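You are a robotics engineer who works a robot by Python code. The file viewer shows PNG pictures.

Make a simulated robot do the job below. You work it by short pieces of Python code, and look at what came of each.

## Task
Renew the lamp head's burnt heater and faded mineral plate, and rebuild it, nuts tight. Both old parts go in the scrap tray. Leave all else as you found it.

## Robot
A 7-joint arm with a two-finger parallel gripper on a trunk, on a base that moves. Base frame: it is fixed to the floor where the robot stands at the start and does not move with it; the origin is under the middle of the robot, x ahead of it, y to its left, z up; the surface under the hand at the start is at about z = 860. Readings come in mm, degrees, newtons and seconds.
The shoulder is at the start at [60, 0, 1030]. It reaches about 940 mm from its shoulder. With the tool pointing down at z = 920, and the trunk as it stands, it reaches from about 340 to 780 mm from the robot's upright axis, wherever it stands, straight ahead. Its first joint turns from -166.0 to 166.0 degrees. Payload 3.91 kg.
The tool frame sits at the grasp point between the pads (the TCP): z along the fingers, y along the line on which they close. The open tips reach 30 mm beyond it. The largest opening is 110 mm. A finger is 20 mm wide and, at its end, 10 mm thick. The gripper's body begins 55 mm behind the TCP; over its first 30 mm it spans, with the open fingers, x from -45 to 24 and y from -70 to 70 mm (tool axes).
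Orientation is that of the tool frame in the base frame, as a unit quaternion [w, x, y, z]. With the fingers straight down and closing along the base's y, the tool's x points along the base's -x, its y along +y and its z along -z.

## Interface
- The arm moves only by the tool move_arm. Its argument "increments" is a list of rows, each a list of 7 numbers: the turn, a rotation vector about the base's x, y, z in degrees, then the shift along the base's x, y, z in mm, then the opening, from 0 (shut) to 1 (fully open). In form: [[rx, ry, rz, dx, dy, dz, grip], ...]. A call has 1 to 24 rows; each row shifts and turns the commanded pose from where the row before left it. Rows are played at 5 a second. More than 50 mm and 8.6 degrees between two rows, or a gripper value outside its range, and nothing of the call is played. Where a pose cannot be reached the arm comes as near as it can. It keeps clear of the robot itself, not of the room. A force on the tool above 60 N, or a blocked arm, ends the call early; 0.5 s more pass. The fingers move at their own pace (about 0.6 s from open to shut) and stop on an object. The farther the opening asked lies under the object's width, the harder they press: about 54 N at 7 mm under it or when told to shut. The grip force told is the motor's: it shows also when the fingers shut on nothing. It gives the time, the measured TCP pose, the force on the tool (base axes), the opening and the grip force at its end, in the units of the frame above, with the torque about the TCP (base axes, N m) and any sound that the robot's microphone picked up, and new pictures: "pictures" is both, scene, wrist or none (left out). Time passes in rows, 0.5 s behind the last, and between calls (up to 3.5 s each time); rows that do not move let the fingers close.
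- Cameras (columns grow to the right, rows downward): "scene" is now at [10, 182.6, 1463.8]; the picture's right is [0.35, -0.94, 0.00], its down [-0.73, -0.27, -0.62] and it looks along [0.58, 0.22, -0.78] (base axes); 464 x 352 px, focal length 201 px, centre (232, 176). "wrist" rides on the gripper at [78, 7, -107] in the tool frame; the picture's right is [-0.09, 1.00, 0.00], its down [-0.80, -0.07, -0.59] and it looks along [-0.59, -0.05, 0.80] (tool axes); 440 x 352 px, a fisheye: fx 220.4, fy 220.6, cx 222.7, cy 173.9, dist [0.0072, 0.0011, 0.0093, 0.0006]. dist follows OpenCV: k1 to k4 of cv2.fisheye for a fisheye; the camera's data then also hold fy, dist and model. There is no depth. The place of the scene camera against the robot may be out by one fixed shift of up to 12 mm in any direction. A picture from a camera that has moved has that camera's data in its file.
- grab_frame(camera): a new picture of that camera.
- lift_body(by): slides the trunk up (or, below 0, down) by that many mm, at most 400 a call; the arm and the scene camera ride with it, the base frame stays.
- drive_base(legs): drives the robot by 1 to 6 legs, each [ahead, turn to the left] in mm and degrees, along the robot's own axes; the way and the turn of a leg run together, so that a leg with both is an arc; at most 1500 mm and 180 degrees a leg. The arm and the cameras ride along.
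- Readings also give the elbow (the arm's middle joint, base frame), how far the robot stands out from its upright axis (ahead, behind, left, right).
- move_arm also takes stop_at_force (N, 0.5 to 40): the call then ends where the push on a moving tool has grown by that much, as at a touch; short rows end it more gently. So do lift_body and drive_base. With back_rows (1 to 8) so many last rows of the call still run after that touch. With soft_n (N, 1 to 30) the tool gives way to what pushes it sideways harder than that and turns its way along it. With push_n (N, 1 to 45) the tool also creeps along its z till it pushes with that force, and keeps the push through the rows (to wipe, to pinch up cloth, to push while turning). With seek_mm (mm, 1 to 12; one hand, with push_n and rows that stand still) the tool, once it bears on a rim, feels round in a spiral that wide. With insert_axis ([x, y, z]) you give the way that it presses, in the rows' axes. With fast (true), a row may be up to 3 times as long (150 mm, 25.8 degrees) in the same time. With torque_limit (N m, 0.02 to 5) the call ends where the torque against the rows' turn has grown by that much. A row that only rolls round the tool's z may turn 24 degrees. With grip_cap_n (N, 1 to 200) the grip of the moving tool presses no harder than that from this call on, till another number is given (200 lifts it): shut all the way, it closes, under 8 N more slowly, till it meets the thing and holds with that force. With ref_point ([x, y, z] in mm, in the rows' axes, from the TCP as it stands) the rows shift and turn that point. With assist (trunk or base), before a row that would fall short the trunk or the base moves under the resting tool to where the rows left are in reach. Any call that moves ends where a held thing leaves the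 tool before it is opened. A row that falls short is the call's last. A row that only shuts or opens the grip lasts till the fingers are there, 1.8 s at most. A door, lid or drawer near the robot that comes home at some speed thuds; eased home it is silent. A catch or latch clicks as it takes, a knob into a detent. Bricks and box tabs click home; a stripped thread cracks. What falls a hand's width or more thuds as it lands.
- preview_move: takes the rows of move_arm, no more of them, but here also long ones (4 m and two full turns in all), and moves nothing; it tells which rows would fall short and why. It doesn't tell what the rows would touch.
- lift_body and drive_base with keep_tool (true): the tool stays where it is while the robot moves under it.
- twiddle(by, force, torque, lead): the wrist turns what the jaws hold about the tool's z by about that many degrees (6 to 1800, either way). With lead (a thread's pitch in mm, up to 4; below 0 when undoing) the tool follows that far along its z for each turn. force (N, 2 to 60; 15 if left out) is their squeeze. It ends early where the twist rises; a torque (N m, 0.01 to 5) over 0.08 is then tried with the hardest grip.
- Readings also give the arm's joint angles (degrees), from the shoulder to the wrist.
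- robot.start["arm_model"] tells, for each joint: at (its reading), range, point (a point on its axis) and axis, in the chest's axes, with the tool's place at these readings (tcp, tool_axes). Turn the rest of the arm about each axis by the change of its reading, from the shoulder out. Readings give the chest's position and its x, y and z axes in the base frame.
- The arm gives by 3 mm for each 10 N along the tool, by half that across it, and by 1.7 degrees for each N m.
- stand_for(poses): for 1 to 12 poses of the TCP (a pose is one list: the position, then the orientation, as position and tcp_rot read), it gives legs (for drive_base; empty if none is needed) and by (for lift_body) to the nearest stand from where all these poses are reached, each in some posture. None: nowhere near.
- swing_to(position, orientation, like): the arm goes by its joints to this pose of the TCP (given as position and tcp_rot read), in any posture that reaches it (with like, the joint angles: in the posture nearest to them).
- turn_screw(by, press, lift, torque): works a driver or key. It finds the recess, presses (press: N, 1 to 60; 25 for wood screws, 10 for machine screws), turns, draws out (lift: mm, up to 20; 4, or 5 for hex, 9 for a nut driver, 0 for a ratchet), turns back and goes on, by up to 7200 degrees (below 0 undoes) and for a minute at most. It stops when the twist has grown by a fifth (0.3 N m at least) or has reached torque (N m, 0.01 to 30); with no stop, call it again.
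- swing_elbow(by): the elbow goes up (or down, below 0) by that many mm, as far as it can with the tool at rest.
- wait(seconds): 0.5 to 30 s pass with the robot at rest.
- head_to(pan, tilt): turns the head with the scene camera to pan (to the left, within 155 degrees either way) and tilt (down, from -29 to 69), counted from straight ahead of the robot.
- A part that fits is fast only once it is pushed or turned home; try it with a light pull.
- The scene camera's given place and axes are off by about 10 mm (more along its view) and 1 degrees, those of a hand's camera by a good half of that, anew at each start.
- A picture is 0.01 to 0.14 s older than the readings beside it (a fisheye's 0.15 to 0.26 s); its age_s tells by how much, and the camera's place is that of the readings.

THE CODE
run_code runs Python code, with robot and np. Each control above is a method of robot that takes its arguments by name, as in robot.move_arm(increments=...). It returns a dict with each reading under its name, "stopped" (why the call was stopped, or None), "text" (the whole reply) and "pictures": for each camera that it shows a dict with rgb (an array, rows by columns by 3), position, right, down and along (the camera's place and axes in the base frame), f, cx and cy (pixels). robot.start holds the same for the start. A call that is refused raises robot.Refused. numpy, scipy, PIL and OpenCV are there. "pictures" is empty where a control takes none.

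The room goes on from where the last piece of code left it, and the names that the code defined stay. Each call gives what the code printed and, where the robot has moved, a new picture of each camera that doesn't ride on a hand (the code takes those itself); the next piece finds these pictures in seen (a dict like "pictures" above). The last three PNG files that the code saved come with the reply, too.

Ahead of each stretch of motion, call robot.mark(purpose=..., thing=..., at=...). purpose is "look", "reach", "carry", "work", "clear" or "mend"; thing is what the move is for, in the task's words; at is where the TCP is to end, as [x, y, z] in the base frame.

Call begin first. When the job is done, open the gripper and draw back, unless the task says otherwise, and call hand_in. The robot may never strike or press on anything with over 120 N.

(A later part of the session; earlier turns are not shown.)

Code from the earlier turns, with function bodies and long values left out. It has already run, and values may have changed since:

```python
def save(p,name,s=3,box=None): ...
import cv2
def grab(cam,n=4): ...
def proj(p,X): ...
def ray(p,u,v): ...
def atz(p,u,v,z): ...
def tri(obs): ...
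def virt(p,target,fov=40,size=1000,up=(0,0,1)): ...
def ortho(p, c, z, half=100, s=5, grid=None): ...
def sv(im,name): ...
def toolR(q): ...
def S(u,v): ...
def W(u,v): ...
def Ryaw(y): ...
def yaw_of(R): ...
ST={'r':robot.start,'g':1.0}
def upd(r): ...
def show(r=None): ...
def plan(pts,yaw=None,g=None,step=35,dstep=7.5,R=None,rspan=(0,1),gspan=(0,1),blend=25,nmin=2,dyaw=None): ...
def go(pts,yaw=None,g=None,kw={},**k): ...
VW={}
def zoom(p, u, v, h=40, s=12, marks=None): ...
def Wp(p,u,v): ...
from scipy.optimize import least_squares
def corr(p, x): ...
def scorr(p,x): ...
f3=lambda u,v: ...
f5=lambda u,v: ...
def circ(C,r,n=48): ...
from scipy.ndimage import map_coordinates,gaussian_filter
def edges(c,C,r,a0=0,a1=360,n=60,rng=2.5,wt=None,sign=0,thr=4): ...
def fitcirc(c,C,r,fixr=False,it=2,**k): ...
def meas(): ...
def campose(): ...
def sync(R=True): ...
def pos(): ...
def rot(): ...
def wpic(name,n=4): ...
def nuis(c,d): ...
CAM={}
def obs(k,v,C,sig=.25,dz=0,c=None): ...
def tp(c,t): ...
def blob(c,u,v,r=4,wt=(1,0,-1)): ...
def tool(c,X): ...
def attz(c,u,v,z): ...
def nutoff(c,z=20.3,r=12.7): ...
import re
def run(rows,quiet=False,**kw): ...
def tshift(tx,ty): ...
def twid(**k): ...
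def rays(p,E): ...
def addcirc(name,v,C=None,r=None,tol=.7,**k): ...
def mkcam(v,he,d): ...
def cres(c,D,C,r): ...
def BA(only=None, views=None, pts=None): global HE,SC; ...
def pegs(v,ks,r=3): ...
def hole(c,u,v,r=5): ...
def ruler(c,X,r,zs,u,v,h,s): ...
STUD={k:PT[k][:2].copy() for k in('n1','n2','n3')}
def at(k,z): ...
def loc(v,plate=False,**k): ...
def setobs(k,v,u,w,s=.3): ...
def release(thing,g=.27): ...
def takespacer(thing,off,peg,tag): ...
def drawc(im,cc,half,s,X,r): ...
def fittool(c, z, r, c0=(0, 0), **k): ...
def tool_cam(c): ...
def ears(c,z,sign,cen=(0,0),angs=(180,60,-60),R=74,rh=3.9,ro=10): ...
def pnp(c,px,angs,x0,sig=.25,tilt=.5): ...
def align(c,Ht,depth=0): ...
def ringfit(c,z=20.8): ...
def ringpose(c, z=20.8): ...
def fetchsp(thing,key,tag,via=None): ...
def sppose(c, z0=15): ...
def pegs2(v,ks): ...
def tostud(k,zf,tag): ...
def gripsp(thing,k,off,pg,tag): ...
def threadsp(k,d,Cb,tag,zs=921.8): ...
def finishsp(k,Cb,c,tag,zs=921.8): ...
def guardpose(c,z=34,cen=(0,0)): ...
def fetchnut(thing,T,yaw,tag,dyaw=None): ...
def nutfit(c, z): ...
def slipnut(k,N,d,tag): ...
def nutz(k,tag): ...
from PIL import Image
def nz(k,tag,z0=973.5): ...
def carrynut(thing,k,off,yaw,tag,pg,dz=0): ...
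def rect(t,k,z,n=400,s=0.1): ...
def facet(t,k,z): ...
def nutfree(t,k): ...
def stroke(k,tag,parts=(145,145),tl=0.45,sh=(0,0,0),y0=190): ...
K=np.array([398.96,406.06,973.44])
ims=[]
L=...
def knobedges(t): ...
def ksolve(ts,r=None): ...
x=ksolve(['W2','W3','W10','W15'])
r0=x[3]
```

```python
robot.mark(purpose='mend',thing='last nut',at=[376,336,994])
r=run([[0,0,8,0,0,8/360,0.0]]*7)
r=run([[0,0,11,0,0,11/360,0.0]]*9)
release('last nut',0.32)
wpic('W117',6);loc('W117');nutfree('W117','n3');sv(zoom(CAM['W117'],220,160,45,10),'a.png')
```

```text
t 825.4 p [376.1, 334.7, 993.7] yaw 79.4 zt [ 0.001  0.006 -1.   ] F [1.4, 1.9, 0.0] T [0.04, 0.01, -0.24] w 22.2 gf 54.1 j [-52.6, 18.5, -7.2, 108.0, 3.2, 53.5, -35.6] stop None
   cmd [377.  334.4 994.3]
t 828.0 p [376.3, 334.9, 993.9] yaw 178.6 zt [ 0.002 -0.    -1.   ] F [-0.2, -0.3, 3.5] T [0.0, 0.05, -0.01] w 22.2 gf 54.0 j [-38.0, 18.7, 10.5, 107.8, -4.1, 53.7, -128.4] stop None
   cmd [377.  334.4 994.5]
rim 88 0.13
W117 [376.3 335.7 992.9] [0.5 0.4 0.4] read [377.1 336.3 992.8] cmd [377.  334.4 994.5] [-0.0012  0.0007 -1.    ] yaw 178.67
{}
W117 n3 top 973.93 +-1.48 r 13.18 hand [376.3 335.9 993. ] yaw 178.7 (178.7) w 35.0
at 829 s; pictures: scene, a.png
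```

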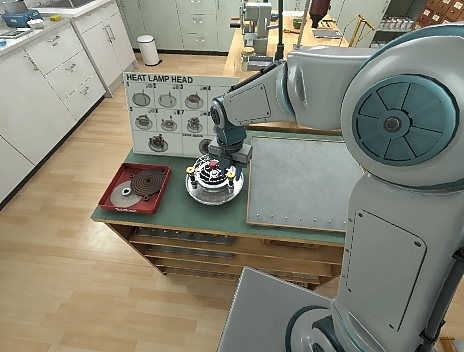

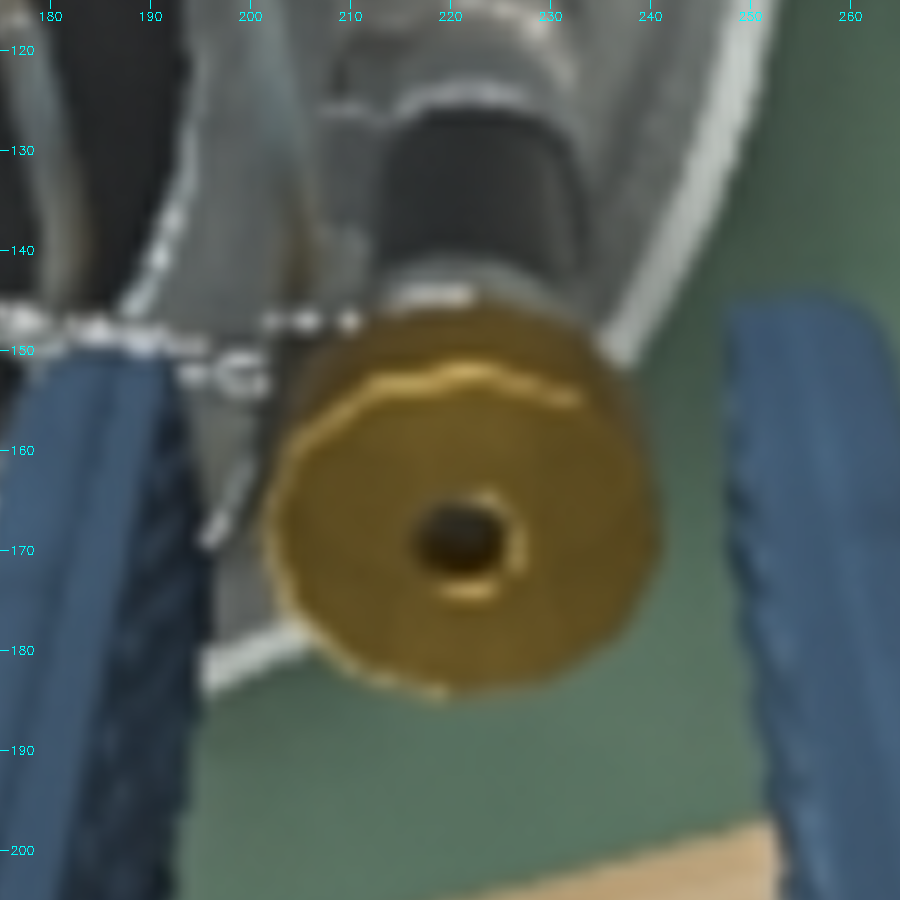

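```python
def tonut(k,thing,yaw,tag,z=992.3,purpose='reach',dyaw=None,off=(.6,.4)):
    T=at(k,z)+[*off,0];robot.mark(purpose=purpose,thing=thing,at=T.round().tolist())
    P=pos();H=1020
    r=go([[*P[:2],H],[*T[:2],H],T+[0,0,14]],yaw,0.32,step=26,blend=14,rspan=(.05,.92),dstep=8.4,dyaw=dyaw)
    r=go([T],step=7,kw=dict(stop_at_force=5))
    wpic(tag,6);c=loc(tag);nutfree(tag,k)
    zt=c['P'][2]-972.6
    sv(zoom(c,220,160,45,10),'a.png');return c
c=CAM['W117'];ST['cp']=c['P']+[0.5,0.3,-0.2];ST['cR']=c['Rt'].copy()
c=tonut('n1','far nut',41,'W118',purpose='mend')
print(tool(c,at('n1',972.5)))
sv(zoom(c,220,176,175,3),'b.png')
```

```text
t 834.0 p [471.7, 422.4, 1006.0] yaw 40.9 zt [ 0.  0. -1.] F [0.2, 0.8, -0.4] T [0.02, -0.02, 0.02] w 35.0 gf 0.1 j [-55.9, 36.6, -16.3, 77.4, 10.5, 67.4, -2.2] stop None
   cmd [ 471.4  422.8 1006.3]
t 835.1 p [470.4, 422.0, 993.9] yaw 40.9 zt [ 0.  0. -1.] F [-0.5, 0.4, 0.4] T [0.03, -0.03, 0.01] w 35.0 gf 0.0 j [-55.8, 37.2, -16.0, 78.6, 10.6, 65.6, -2.3] stop None
   cmd [471.4 422.8 992.3]
rim 63 0.23
W118 [470.8 421.6 992.7] [0.5 0.5 0.4] read [471.  422.1 992.6] cmd [471.4 422.8 992.3] [-0.0008  0.0019 -1.    ] yaw 40.80
{}
W118 n1 top 972.81 +-0.47 r 12.74 hand [470.5 422.1 992.7] yaw 41.3 (40.8) w 35.0
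[-0.55833407  0.48839752 20.17697688]
at 835 s; pictures: scene, a.png, b.png
```

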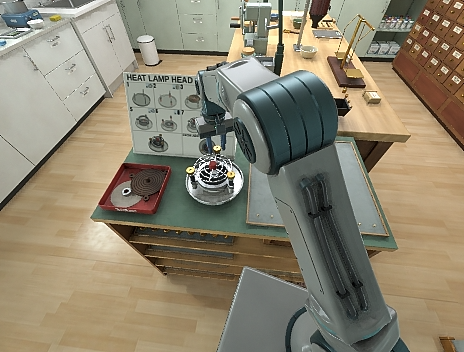

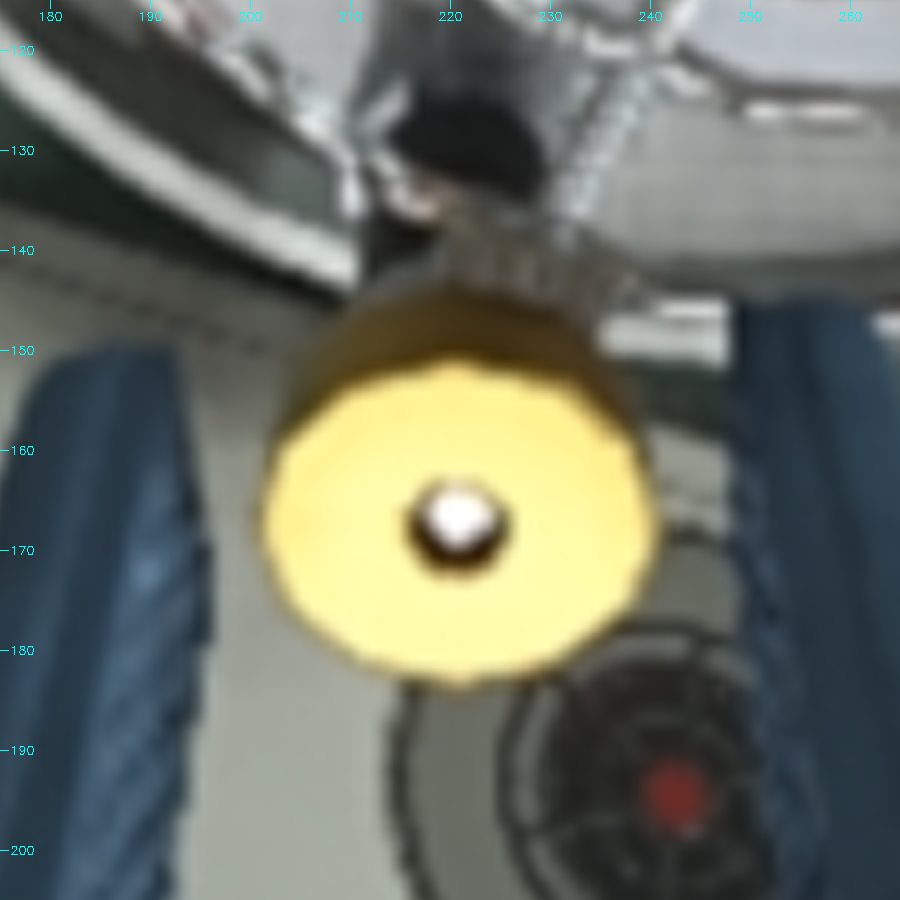

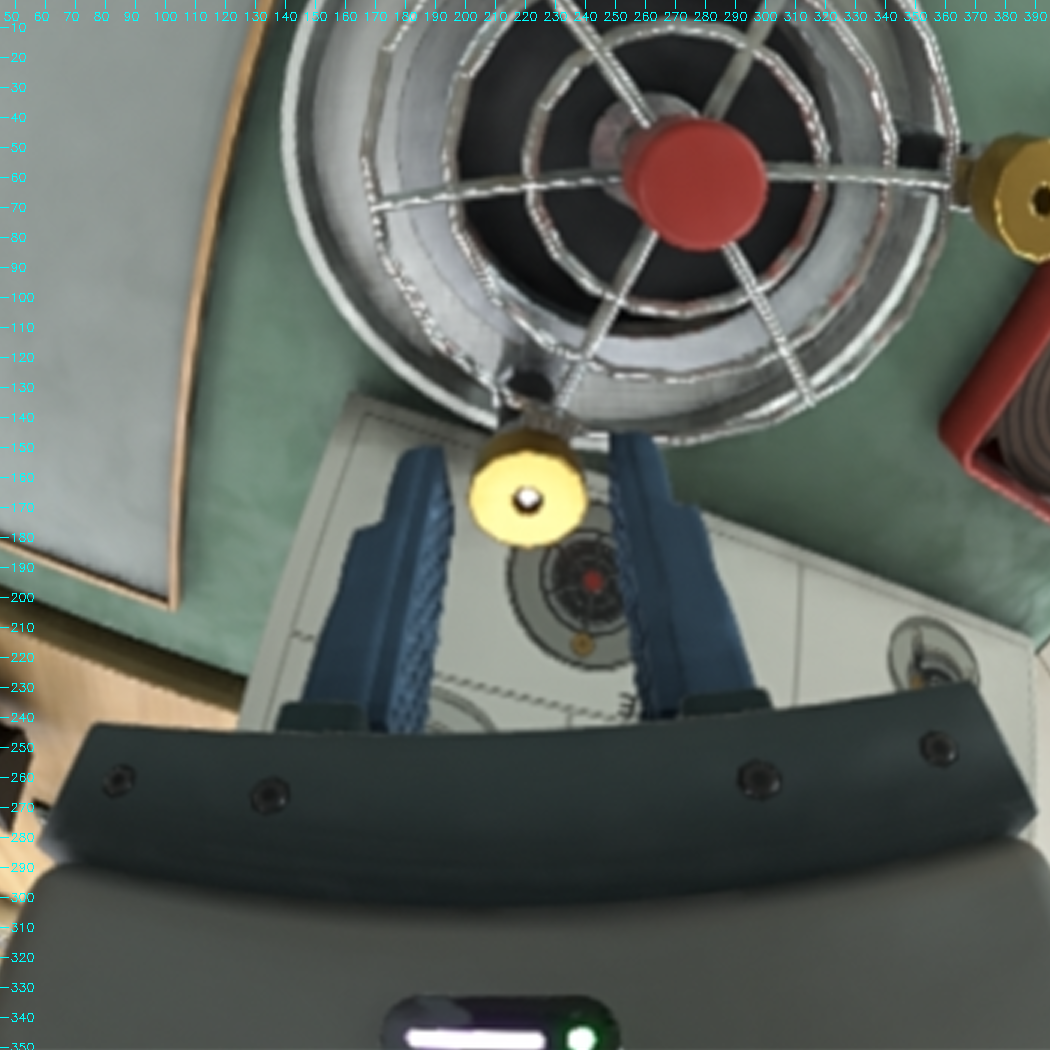

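```python
robot.mark(purpose='mend',thing='far nut',at=[471,422,993])
r=run([[0,0,0,*tshift(-.1,.1),0.26],[0,0,0,0,0,0,0.0]],grip_cap_n=200)
r=run([[0,0,5,0,0,5/360,0.0]]*10,torque_limit=1.0)
if not r['stopped']:
    r=run([[0,0,10.5,0,0,10.5/360,0.0]]*10,torque_limit=1.0)
print(r['text'])
wpic('W119',6);loc('W119');nutfree('W119','n1');print(facet('W118','n1',972.5),facet('W119','n1',972.8));sv(zoom(CAM['W119'],220,176,175,3),'a.png')
```

```text
t 835.8 p [470.7, 423.0, 992.3] yaw 41.0 zt [ 0.  0. -1.] F [1.7, -0.7, 0.6] T [0.01, -0.02, 0.1] w 22.6 gf 53.6 j [-55.8, 37.2, -16.0, 78.6, 10.6, 65.6, -2.4] stop None
   cmd [471.4 422.9 992.3]
t 838.6 p [470.7, 423.0, 992.1] yaw 90.3 zt [-0.003  0.003 -1.   ] F [3.4, -0.4, 1.1] T [0.02, -0.02, -0.42] w 22.2 gf 54.5 j [-49.3, 36.4, -5.7, 78.6, 4.0, 65.2, -47.3] stop None
   cmd [471.4 422.9 992.4]
t 841.0 p [469.7, 421.2, 992.7] yaw -164.9 zt [-0.002 -0.002 -1.   ] F [-0.1, -0.7, 1.1] T [0.05, 0.0, -0.5] w 23.5 gf 54.2 j [-34.9, 37.5, 17.5, 78.7, -11.7, 65.7, -141.3] stop None
   cmd [471.4 422.9 992.7]
clock: 841.0
position: [469.7, 421.2, 992.7]
tcp_rot: [0.001, 0.991, 0.131, -0.001]
force: [-0.1, -0.7, 1.1]
ft_torque: [0.05, 0.0, -0.5]
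gripper_width: 23.5
grasp_force: 54.2
joint angles: [-34.9, 37.5, 17.5, 78.7, -11.7, 65.7, -141.3]
elbow: [268.5, 158.4, 1306.2]
joints allow a turn about the tool's z of: [350.0, -50.0]
trunk travel left (down, up): [-472.0, 138.0]
robot x, y, heading: [2.1, 2.7, 0.1]
stands out: [572.0, 250.0, 483.0, 258.0]
chest position: [-0.7, 0.0, 1028.6]
chest axes: [[1.0, -0.0003, -0.0002], [0.0003, 1.0, 0.0], [0.0002, 0.0, 1.0]]
head pan, tilt: [20.5, 51.6]
rim 91 0.14
W119 [469.  426.7 991.9] [0.3 0.5 0.4] read [469.5 422.7 992.7] cmd [471.4 422.9 992.7] [ 0.001  -0.0008 -1.    ] yaw -164.95
{}
W119 n1 top 972.52 +-0.68 r 13.20 hand [470.  422.2 992. ] yaw -168.8 (-165.0) w 23.5
(np.float64(12.77), np.float64(0.087), np.float64(5.4), np.int64(180)) (np.float64(13.1), np.float64(0.113), np.float64(11.0), np.int64(134))
at 841 s; pictures: scene, a.png
```

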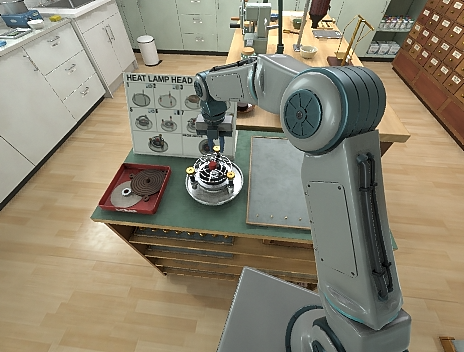

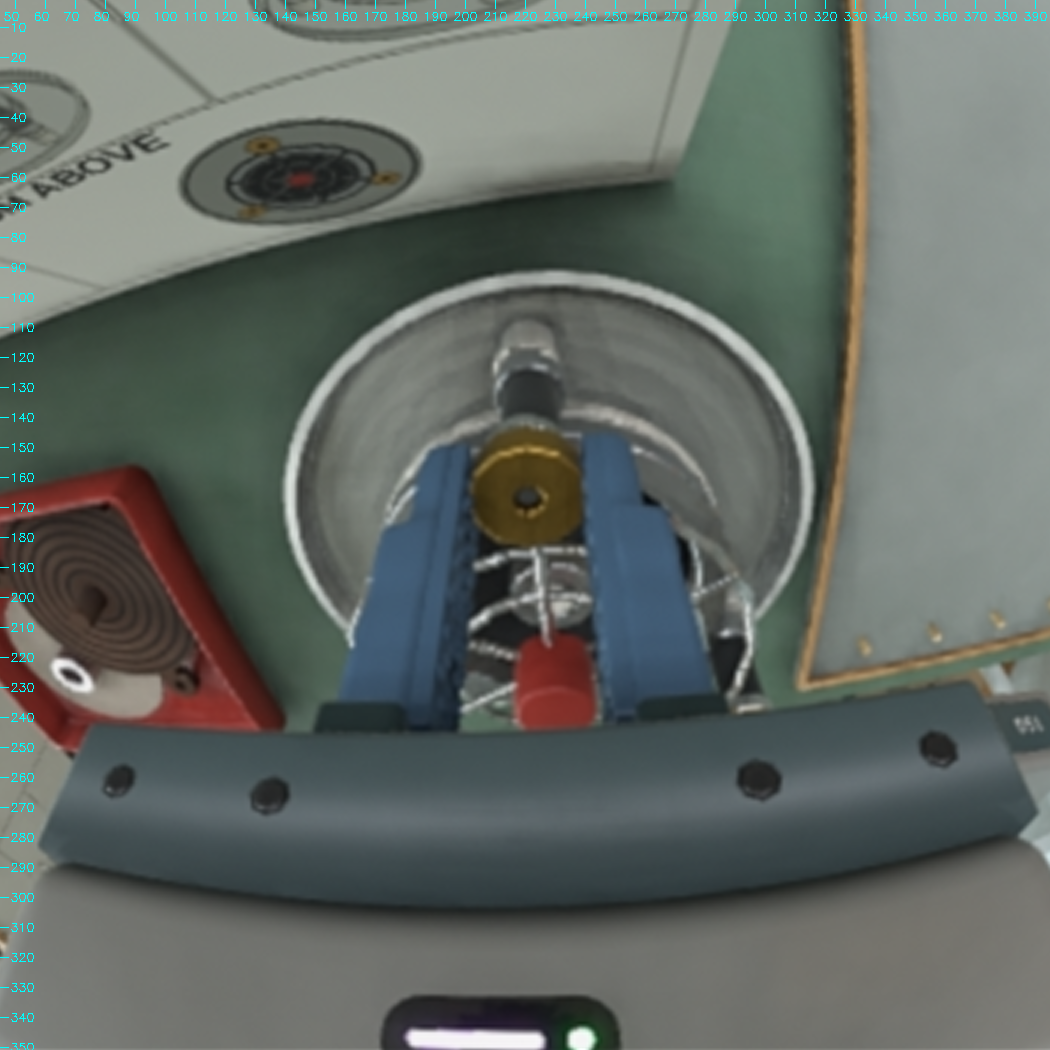

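```python
ims=[]
L=[('W16','n2'),('W17','n2'),('W91','n2'),('W95','n2'),('W9','n3'),('W10','n3'),('W97','n3'),('W98b','n3'),('W11','n3'),('W12','n3'),('W101','n3'),('W106','n3')]
for t,k in L:
    c=CAM[t];uv=proj(c,at(k,950))
    pts=np.vstack([proj(c,circ(at(k,958.2),10.5,20)),proj(c,circ(at(k,971.5),2.5,8)),proj(c,circ(at(k,922),7.6,14))])
    u,v=int(np.clip(uv[0],30,409)),int(np.clip(uv[1],30,321))
    im=Image.fromarray(np.clip(c['rgb'],0,255).astype(np.uint8)[v-30:v+30,u-30:u+30]).resize((360,360),Image.BICUBIC);a=np.array(im)
    for p in pts: cv2.circle(a,(int((p[0]-u+30.5)*6),int((p[1]-v+30.5)*6)),1,(255,0,255),-1)
    cv2.putText(a,t+' '+k,(4,16),0,.55,(0,255,255),1);ims.append(a)
Image.fromarray(np.vstack([np.hstack(ims[i:i+4]) for i in(0,4,8)])).save('a.png')
ksolve(['W117','W118','W116'],r0)
for t in ['W15','W116','W117','W118']:
    c=CAM[t];D=rays(c,knobedges(t));s=least_squares(lambda x:cres(c,D,[x[0],x[1],K[2]],r0),K[:2],loss='soft_l1');dv=(K-c['position']);print(t,(s.x-K[:2]).round(2),'per mm up',(dv[:2]/-dv[2]).round(2),len(D))
sv(zoom(CAM['W117'],220,176,175,3),'b.png')
```

```text
['W117', 'W118', 'W116'] [398.84 406.82 973.15  11.  ] [0.07 0.11 0.13 5.  ] [25, 25, 25] 21.6
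W15 [-0.15 -0.28] per mm up [-0.32  0.47] 25
W116 [-0.46  0.75] per mm up [0.85 0.81] 25
W117 [0.12 0.61] per mm up [-0.5   0.69] 25
W118 [-0.11  0.55] per mm up [-0.05  0.27] 25
at 841 s; pictures: a.png, b.png
```

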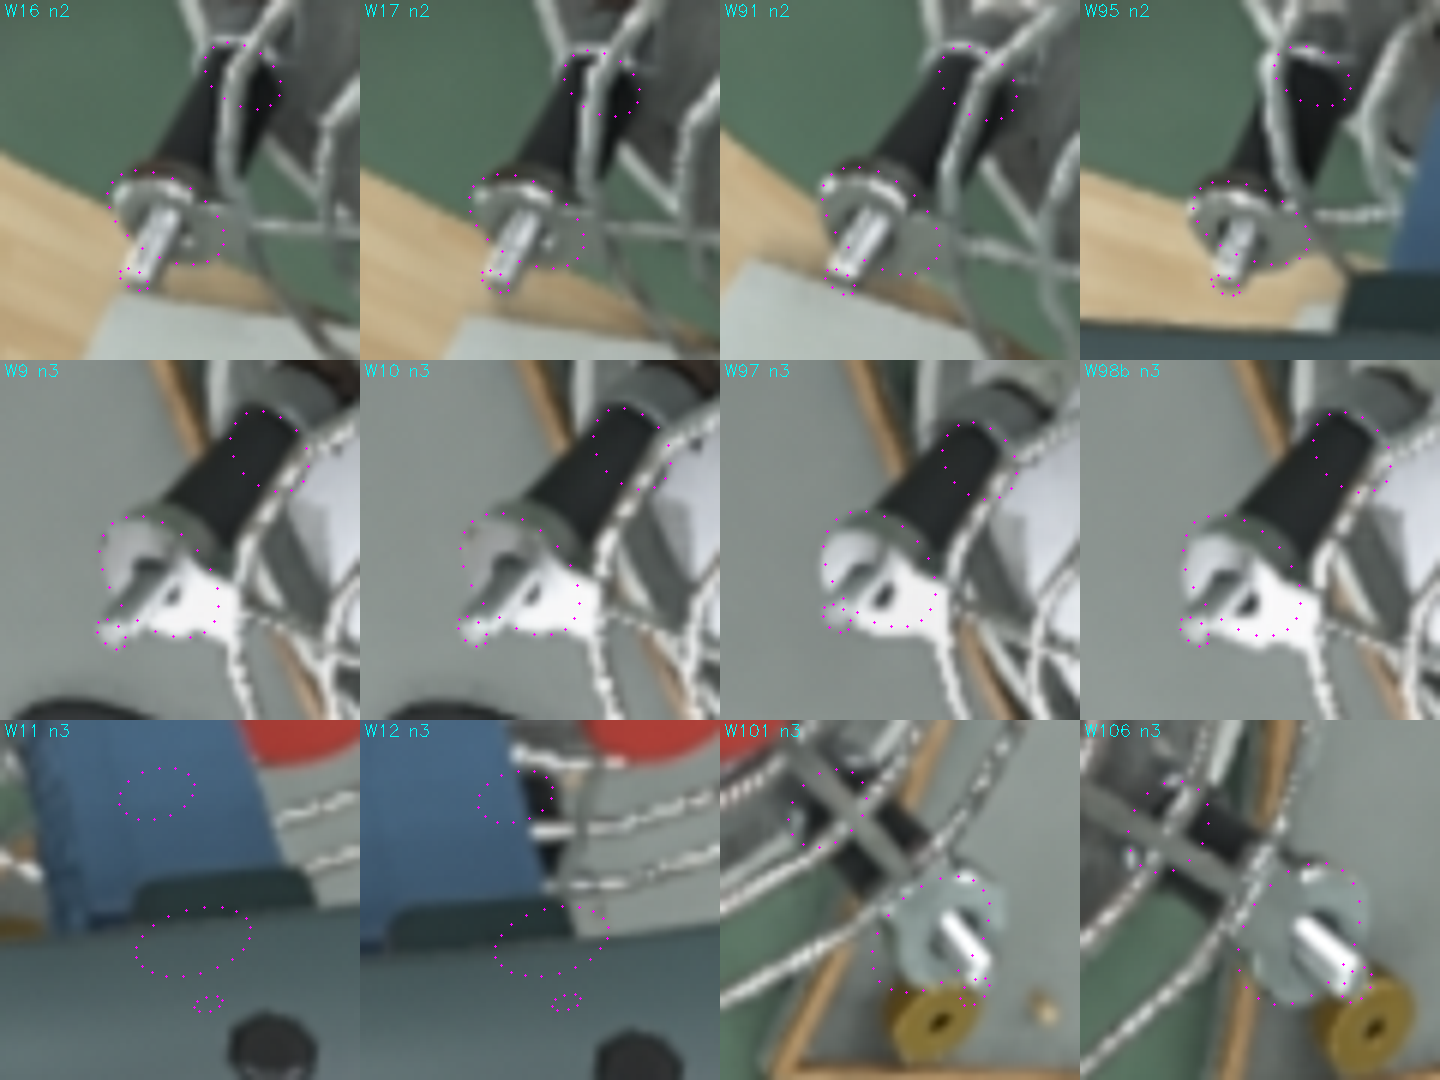

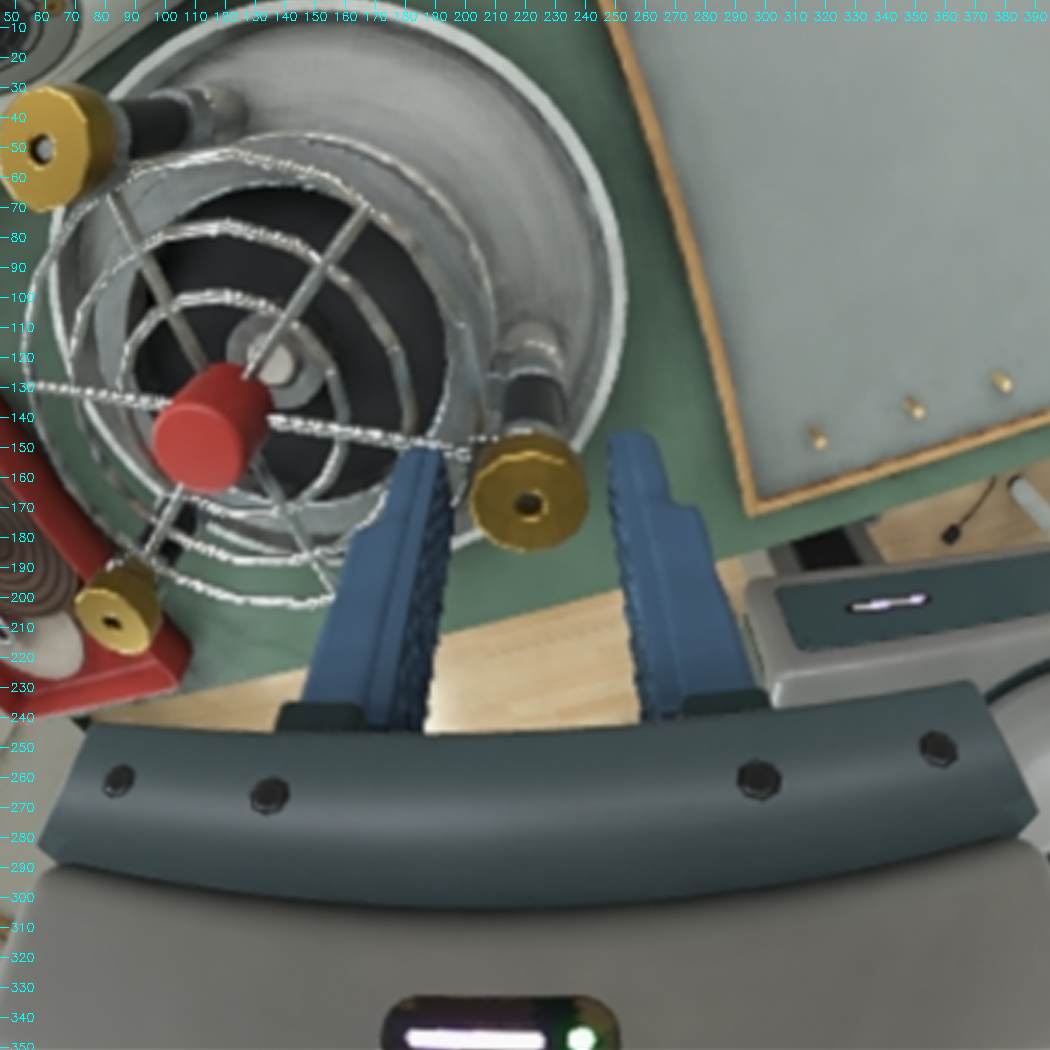

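```python
release('far nut',0.32)
wpic('W120',6);c=loc('W120');nutfree('W120','n1');print(facet('W120','n1',972.5))
assert np.hypot(*(c['P'][:2]-STUD['n1']))<2.5
ST['cp']=(ST['cp']+c['P']+[0.6,0.4,-0.4])/2
c=tonut('n2','second nut',205,'W121',z=993.2,dyaw=10,off=(.5,.2))
print(tool(c,at('n2',975)))
sv(zoom(c,220,176,175,3),'b.png')
```

```text
rim 96 0.12
W120 [469.9 422.7 991.7] [0.3 0.5 0.4] read [469.6 423.4 991.7] cmd [471.4 422.9 992.7] [ 0.0022 -0.0046 -1.    ] yaw -164.25
{}
W120 n1 top 972.46 +-0.61 r 13.20 hand [469.9 422.8 991.7] yaw -164.2 (-164.2) w 35.3
(np.float64(13.13), np.float64(0.066), np.float64(8.6), np.int64(169))
t 843.8 p [350.6, 459.9, 1007.9] yaw -154.2 zt [ 0.001 -0.006 -1.   ] F [0.5, 0.8, 0.6] T [0.02, 0.01, -0.04] w 35.3 gf 0.1 j [-42.9, 30.3, 21.5, 88.8, -12.1, 63.4, -138.8] stop None
   cmd [ 349.3  461.1 1007.2]
t 844.7 p [349.9, 462.2, 994.0] yaw -154.2 zt [ 0.001 -0.006 -1.   ] F [-0.6, -0.3, -0.2] T [0.0, 0.01, -0.01] w 35.3 gf 0.1 j [-43.0, 31.3, 21.4, 89.7, -12.6, 61.6, -138.4] stop None
   cmd [349.3 461.1 993.2]
rim 62 0.24
W121 [348.6 461.9 995.7] [0.5 0.6 0.5] read [348.9 462.9 993.9] cmd [349.3 461.1 993.2] [ 0.0004 -0.009  -1.    ] yaw -154.06
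{}
W121 n2 top 975.12 +-0.99 r 12.97 hand [348.5 461.2 996. ] yaw -153.7 (-154.1) w 35.3
[-0.19344819  0.81469069 20.67030366]
at 845 s; pictures: scene, a.png, b.png
```

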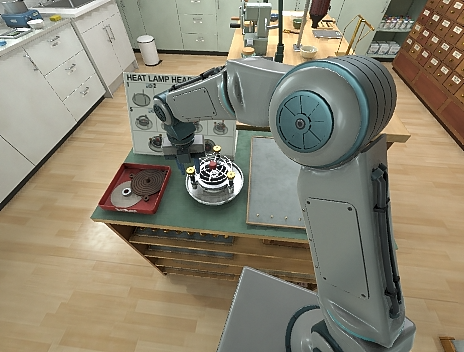

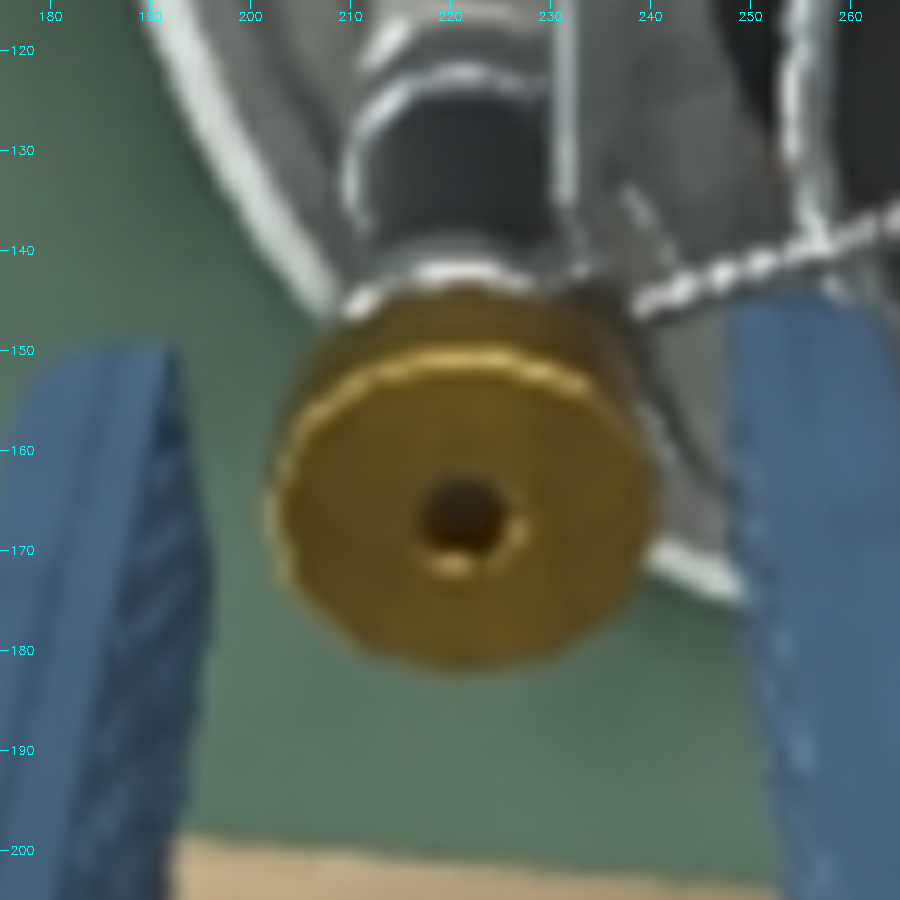

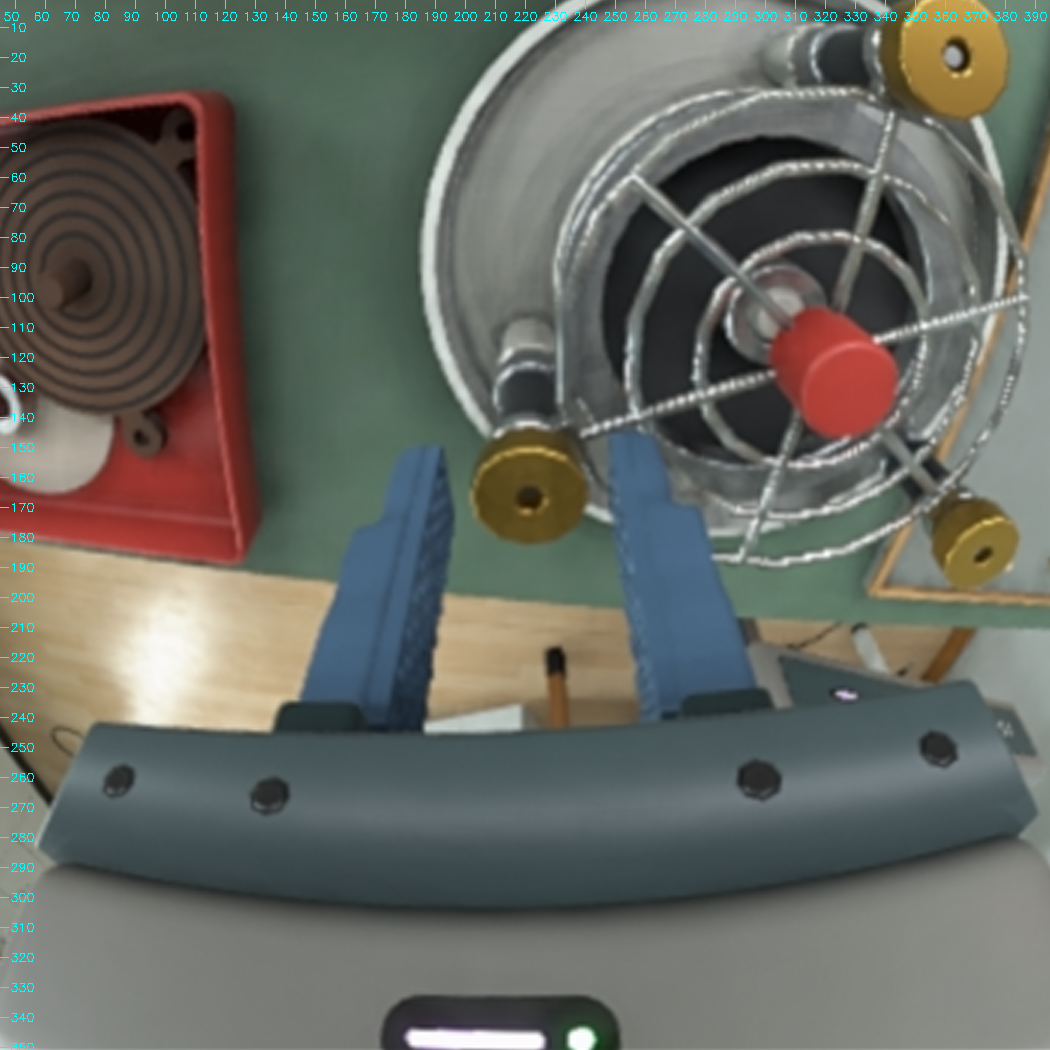

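```python
robot.mark(purpose='work',thing='second nut',at=[349,461,992])
r=run([[0.2,0,0,*(tshift(0,.3)+[0,0,-.8]),0.26],[0,0,0,0,0,0,0.0]],grip_cap_n=200)
def fwd(parts,tl=0.5,rate=12.5):
    r=ST['r']
    for a in parts:
        n=int(np.ceil(a/rate));t0=r['ft_torque'][2]
        r=run([[0,0,-a/n,0,0,-a/n/360,0.0]]*n,torque_limit=float(np.clip(tl-t0,.18,.9)))
        if re.search('sound|heard|click|crack',r['text']): print(r['text'])
        if r['stopped']: break
    return r
r=fwd([100,100,100])
wpic('W122',6);loc('W122');nutfree('W122','n2');sv(zoom(CAM['W122'],220,160,45,10),'a.png')
```

```text
t 845.3 p [348.6, 460.7, 992.8] yaw -154.1 zt [-0.002  0.002 -1.   ] F [-0.4, -0.6, -0.1] T [0.01, -0.04, 0.02] w 23.2 gf 54.1 j [-42.6, 31.1, 21.5, 90.2, -12.3, 60.9, -138.6] stop None
   cmd [349.5 460.8 992.4]
t 847.4 p [348.6, 460.9, 992.5] yaw 105.7 zt [ 0.004  0.002 -1.   ] F [-0.2, 2.7, -0.5] T [-0.01, -0.02, 0.02] w 23.2 gf 53.8 j [-58.0, 29.5, -0.2, 90.2, 0.0, 60.1, -47.7] stop None
   cmd [349.5 460.8 992.1]
t 849.3 p [348.8, 460.9, 992.3] yaw 5.8 zt [ 0.    -0.004 -1.   ] F [0.9, 3.4, 1.1] T [-0.09, 0.0, 0.14] w 23.2 gf 54.0 j [-73.0, 31.1, -21.4, 90.0, 12.2, 61.3, 42.6] stop None
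   cmd [349.5 460.8 991.8]
t 851.9 p [349.4, 460.5, 991.6] yaw -93.9 zt [-0.007 -0.004 -1.   ] F [1.1, 2.2, 1.4] T [-0.02, -0.02, 0.08] w 23.2 gf 54.0 j [-87.8, 36.7, -44.6, 89.9, 27.6, 65.2, 130.9] stop None
   cmd [349.5 460.8 991.6]
rim 90 0.16
W122 [348.7 461.  991.9] [0.4 0.4 0.4] read [348.5 460.9 991.4] cmd [349.5 460.8 991.6] [-0.0061 -0.0047 -1.    ] yaw -94.02
{}
W122 n2 top 973.33 +-0.86 r 13.07 hand [348.9 461.  992. ] yaw -94.1 (-94.0) w 23.2
at 852 s; pictures: scene, a.png
```

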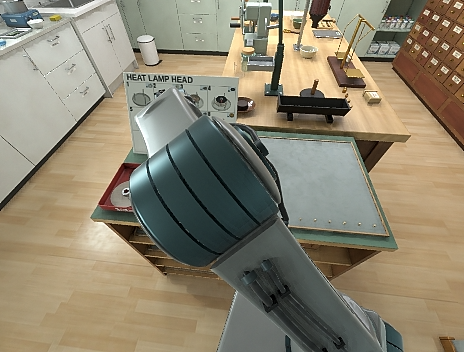

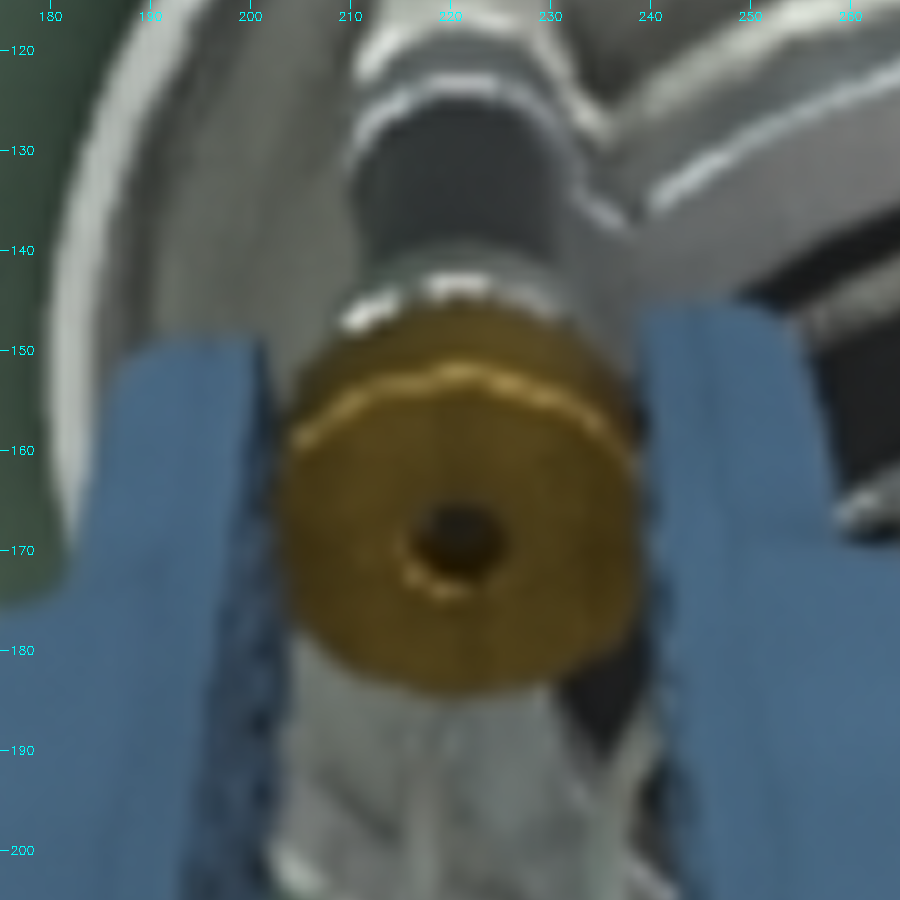

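```python
def rewind(sh=(0,0,0),lev=(0,0),y0=205):
    back=(y0-yaw_of(rot()))%360;m=int(np.ceil(back/23.5))
    return run([[*lev,0,*sh,0.31]]+[[0,0,back/m,0,0,0,0.31]]*m+[[0,0,0,0,0,0,0.27],[0,0,0,0,0,0,0.0]],grip_cap_n=200)
r=rewind(sh=(0,.3,.8),lev=(.2,-.25))
r=fwd([100,100,100])
wpic('W123',6);loc('W123');nutfree('W123','n2');sv(zoom(CAM['W123'],220,160,45,10),'a.png')
```

```text
t 856.0 p [350.3, 460.9, 994.8] yaw -155.0 zt [ 0.003  0.005 -1.   ] F [0.0, 2.2, 0.1] T [0.05, 0.0, 0.06] w 23.5 gf 54.3 j [-42.4, 30.9, 22.0, 90.2, -12.7, 61.2, -137.2] stop None
   cmd [349.5 461.1 992.4]
   {'mean force': [-0.07, 1.26, 0.27]}
t 858.9 p [350.3, 461.2, 994.5] yaw 105.4 zt [-0.001 -0.004 -1.   ] F [1.5, 4.1, 0.3] T [-0.02, 0.02, 0.37] w 22.0 gf 54.3 j [-58.9, 29.5, -1.4, 89.9, 0.7, 60.7, -48.1] stop None
   cmd [349.5 461.1 992.1]
t 860.6 p [350.3, 460.7, 994.3] yaw 42.5 zt [-0.009  0.001 -1.   ] F [-0.8, 2.0, -0.4] T [0.06, 0.02, -0.48] w 22.0 gf 53.7 j [-66.7, 30.2, -12.6, 89.8, 7.6, 61.2, 9.5] stop stopped in row 7: the torque grew by the amount asked; the commanded pose is now the measured one
   cmd [349.4 460.2 994. ]
rim 94 0.15
W123 [347.5 459.7 994.2] [0.4 0.5 0.4] read [349.4 460.2 994. ] cmd [349.4 460.2 994. ] [-0.0089 -0.0019 -1.    ] yaw 42.45
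{}
W123 n2 top 974.73 +-1.68 r 12.51 hand [348.5 460.3 994.3] yaw 41.4 (42.4) w 22.0
at 861 s; pictures: scene, a.png
```

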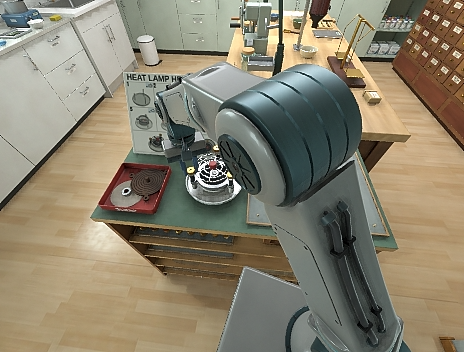

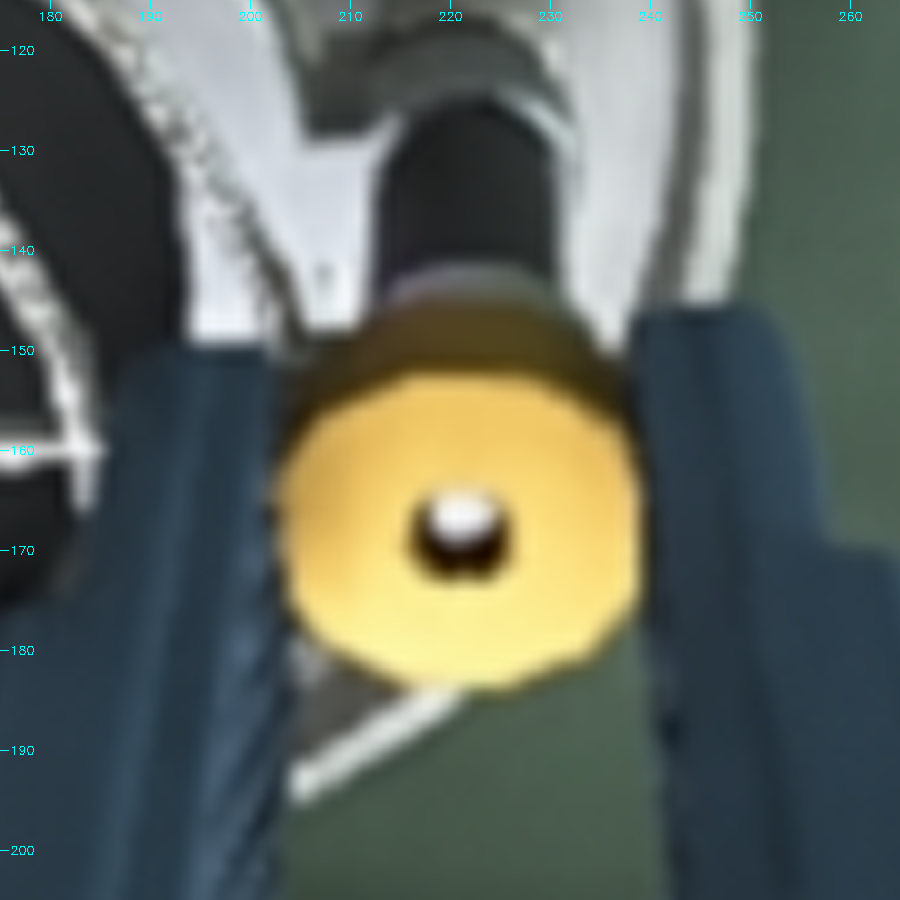

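```python
def cresc(t,k):
    uv=proj(CAM[t],at(k,973.5));im=VW[t]['rgb'].astype(float)
    # centre column on the bore
    sub=im[160:180,212:231].mean(2);w=np.clip(np.median(sub)-sub-30,0,None);u=212+(w.sum(0)*np.arange(19)).sum()/w.sum()
    vs=np.arange(155,182,.1);col=np.mean([cv2.remap(im.astype(np.float32),np.full((1,len(vs)),u+du,np.float32),vs[None].astype(np.float32),cv2.INTER_CUBIC)[0] for du in(-.7,0,.7)],0)
    B=col[:,2];Rr=col[:,0]
    i=np.argmin(gaussian_filter(Rr,3));gB=np.gradient(gaussian_filter(B,4));gR=np.gradient(gaussian_filter(Rr,4))
    a=max(i-60,0)+np.argmin(gB[max(i-60,0):i]);b=i+np.argmax(gR[i:i+50])
    return round(u,1),round(vs[a],2),round(vs[b],2),'crescent %.2f'%(vs[b]-vs[a]),int(B[:i].max())
for t,k in [('W2','n3'),('W3','n3'),('W4','n3'),('W9','n2'),('W10','n2'),('W15','n1'),('W118','n1'),('W98b','n2'),('W116','n3'),('W123','n2'),('W5','n3'),('W91','n1'),('W92','n1'),('W95','n1'),('W120','n1'),('W117','n3'),('W121','n2'),('W122','n2')]:
    try: print(t,k,round(yaw_of(CAM[t]['Rt'])),cresc(t,k))
    except Exception as ex: print(t,'err',ex)
ims=[cv2.resize(np.clip(VW[t]['rgb'],0,255).astype(np.uint8)[154:182,207:235],None,fx=12,fy=12,interpolation=cv2.INTER_CUBIC) for t in['W3','W10','W15','W118','W98b','W116','W123','W120']]
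Image.fromarray(np.vstack([np.hstack(ims[:4]),np.hstack(ims[4:])])).save('a.png')
sv(zoom(CAM['W123'],220,176,175,3),'b.png')
```

```text
W2 n3 71 (np.float64(222.6), np.float64(155.1), np.float64(156.8), 'crescent 1.70', 18)
W3 n3 71 (np.float64(218.8), np.float64(169.7), np.float64(173.0), 'crescent 3.30', 185)
W4 n3 71 (np.float64(220.6), np.float64(168.4), np.float64(171.9), 'crescent 3.50', 170)
W9 n2 15 (np.float64(223.5), np.float64(172.1), np.float64(175.5), 'crescent 3.40', 249)
W10 n2 14 (np.float64(220.9), np.float64(170.8), np.float64(174.0), 'crescent 3.20', 251)
W15 n1 70 (np.float64(221.1), np.float64(165.9), np.float64(169.1), 'crescent 3.20', 213)
W118 n1 41 (np.float64(220.5), np.float64(169.5), np.float64(172.0), 'crescent 2.50', 256)
W98b n2 14 (np.float64(220.9), np.float64(166.1), np.float64(172.0), 'crescent 5.90', 149)
W116 n3 22 (np.float64(221.1), np.float64(168.3), np.float64(173.1), 'crescent 4.80', 255)
W123 n2 42 (np.float64(221.0), np.float64(168.9), np.float64(173.0), 'crescent 4.10', 248)
code143:4: RuntimeWarning: invalid value encountered in scalar divide
  sub=im[160:180,212:231].mean(2);w=np.clip(np.median(sub)-sub-30,0,None);u=212+(w.sum(0)*np.arange(19)).sum()/w.sum()
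W5 err attempt to get argmin of an empty sequence
W91 n1 -117 (np.float64(221.3), np.float64(173.4), np.float64(175.5), 'crescent 2.10', 73)
W92 n1 -117 (np.float64(219.7), np.float64(169.6), np.float64(171.7), 'crescent 2.10', 85)
W95 n1 -142 (np.float64(218.2), np.float64(169.2), np.float64(171.4), 'crescent 2.20', 47)
W120 n1 -164 (np.float64(222.0), np.float64(169.1), np.float64(171.0), 'crescent 1.90', 79)
W117 n3 179 (np.float64(221.3), np.float64(165.7), np.float64(173.0), 'crescent 7.30', 56)
W121 n2 -154 (np.float64(221.7), np.float64(168.1), np.float64(170.3), 'crescent 2.20', 38)
W122 n2 -94 (np.float64(220.9), np.float64(170.0), np.float64(173.1), 'crescent 3.10', 26)
at 861 s; pictures: a.png, b.png
```

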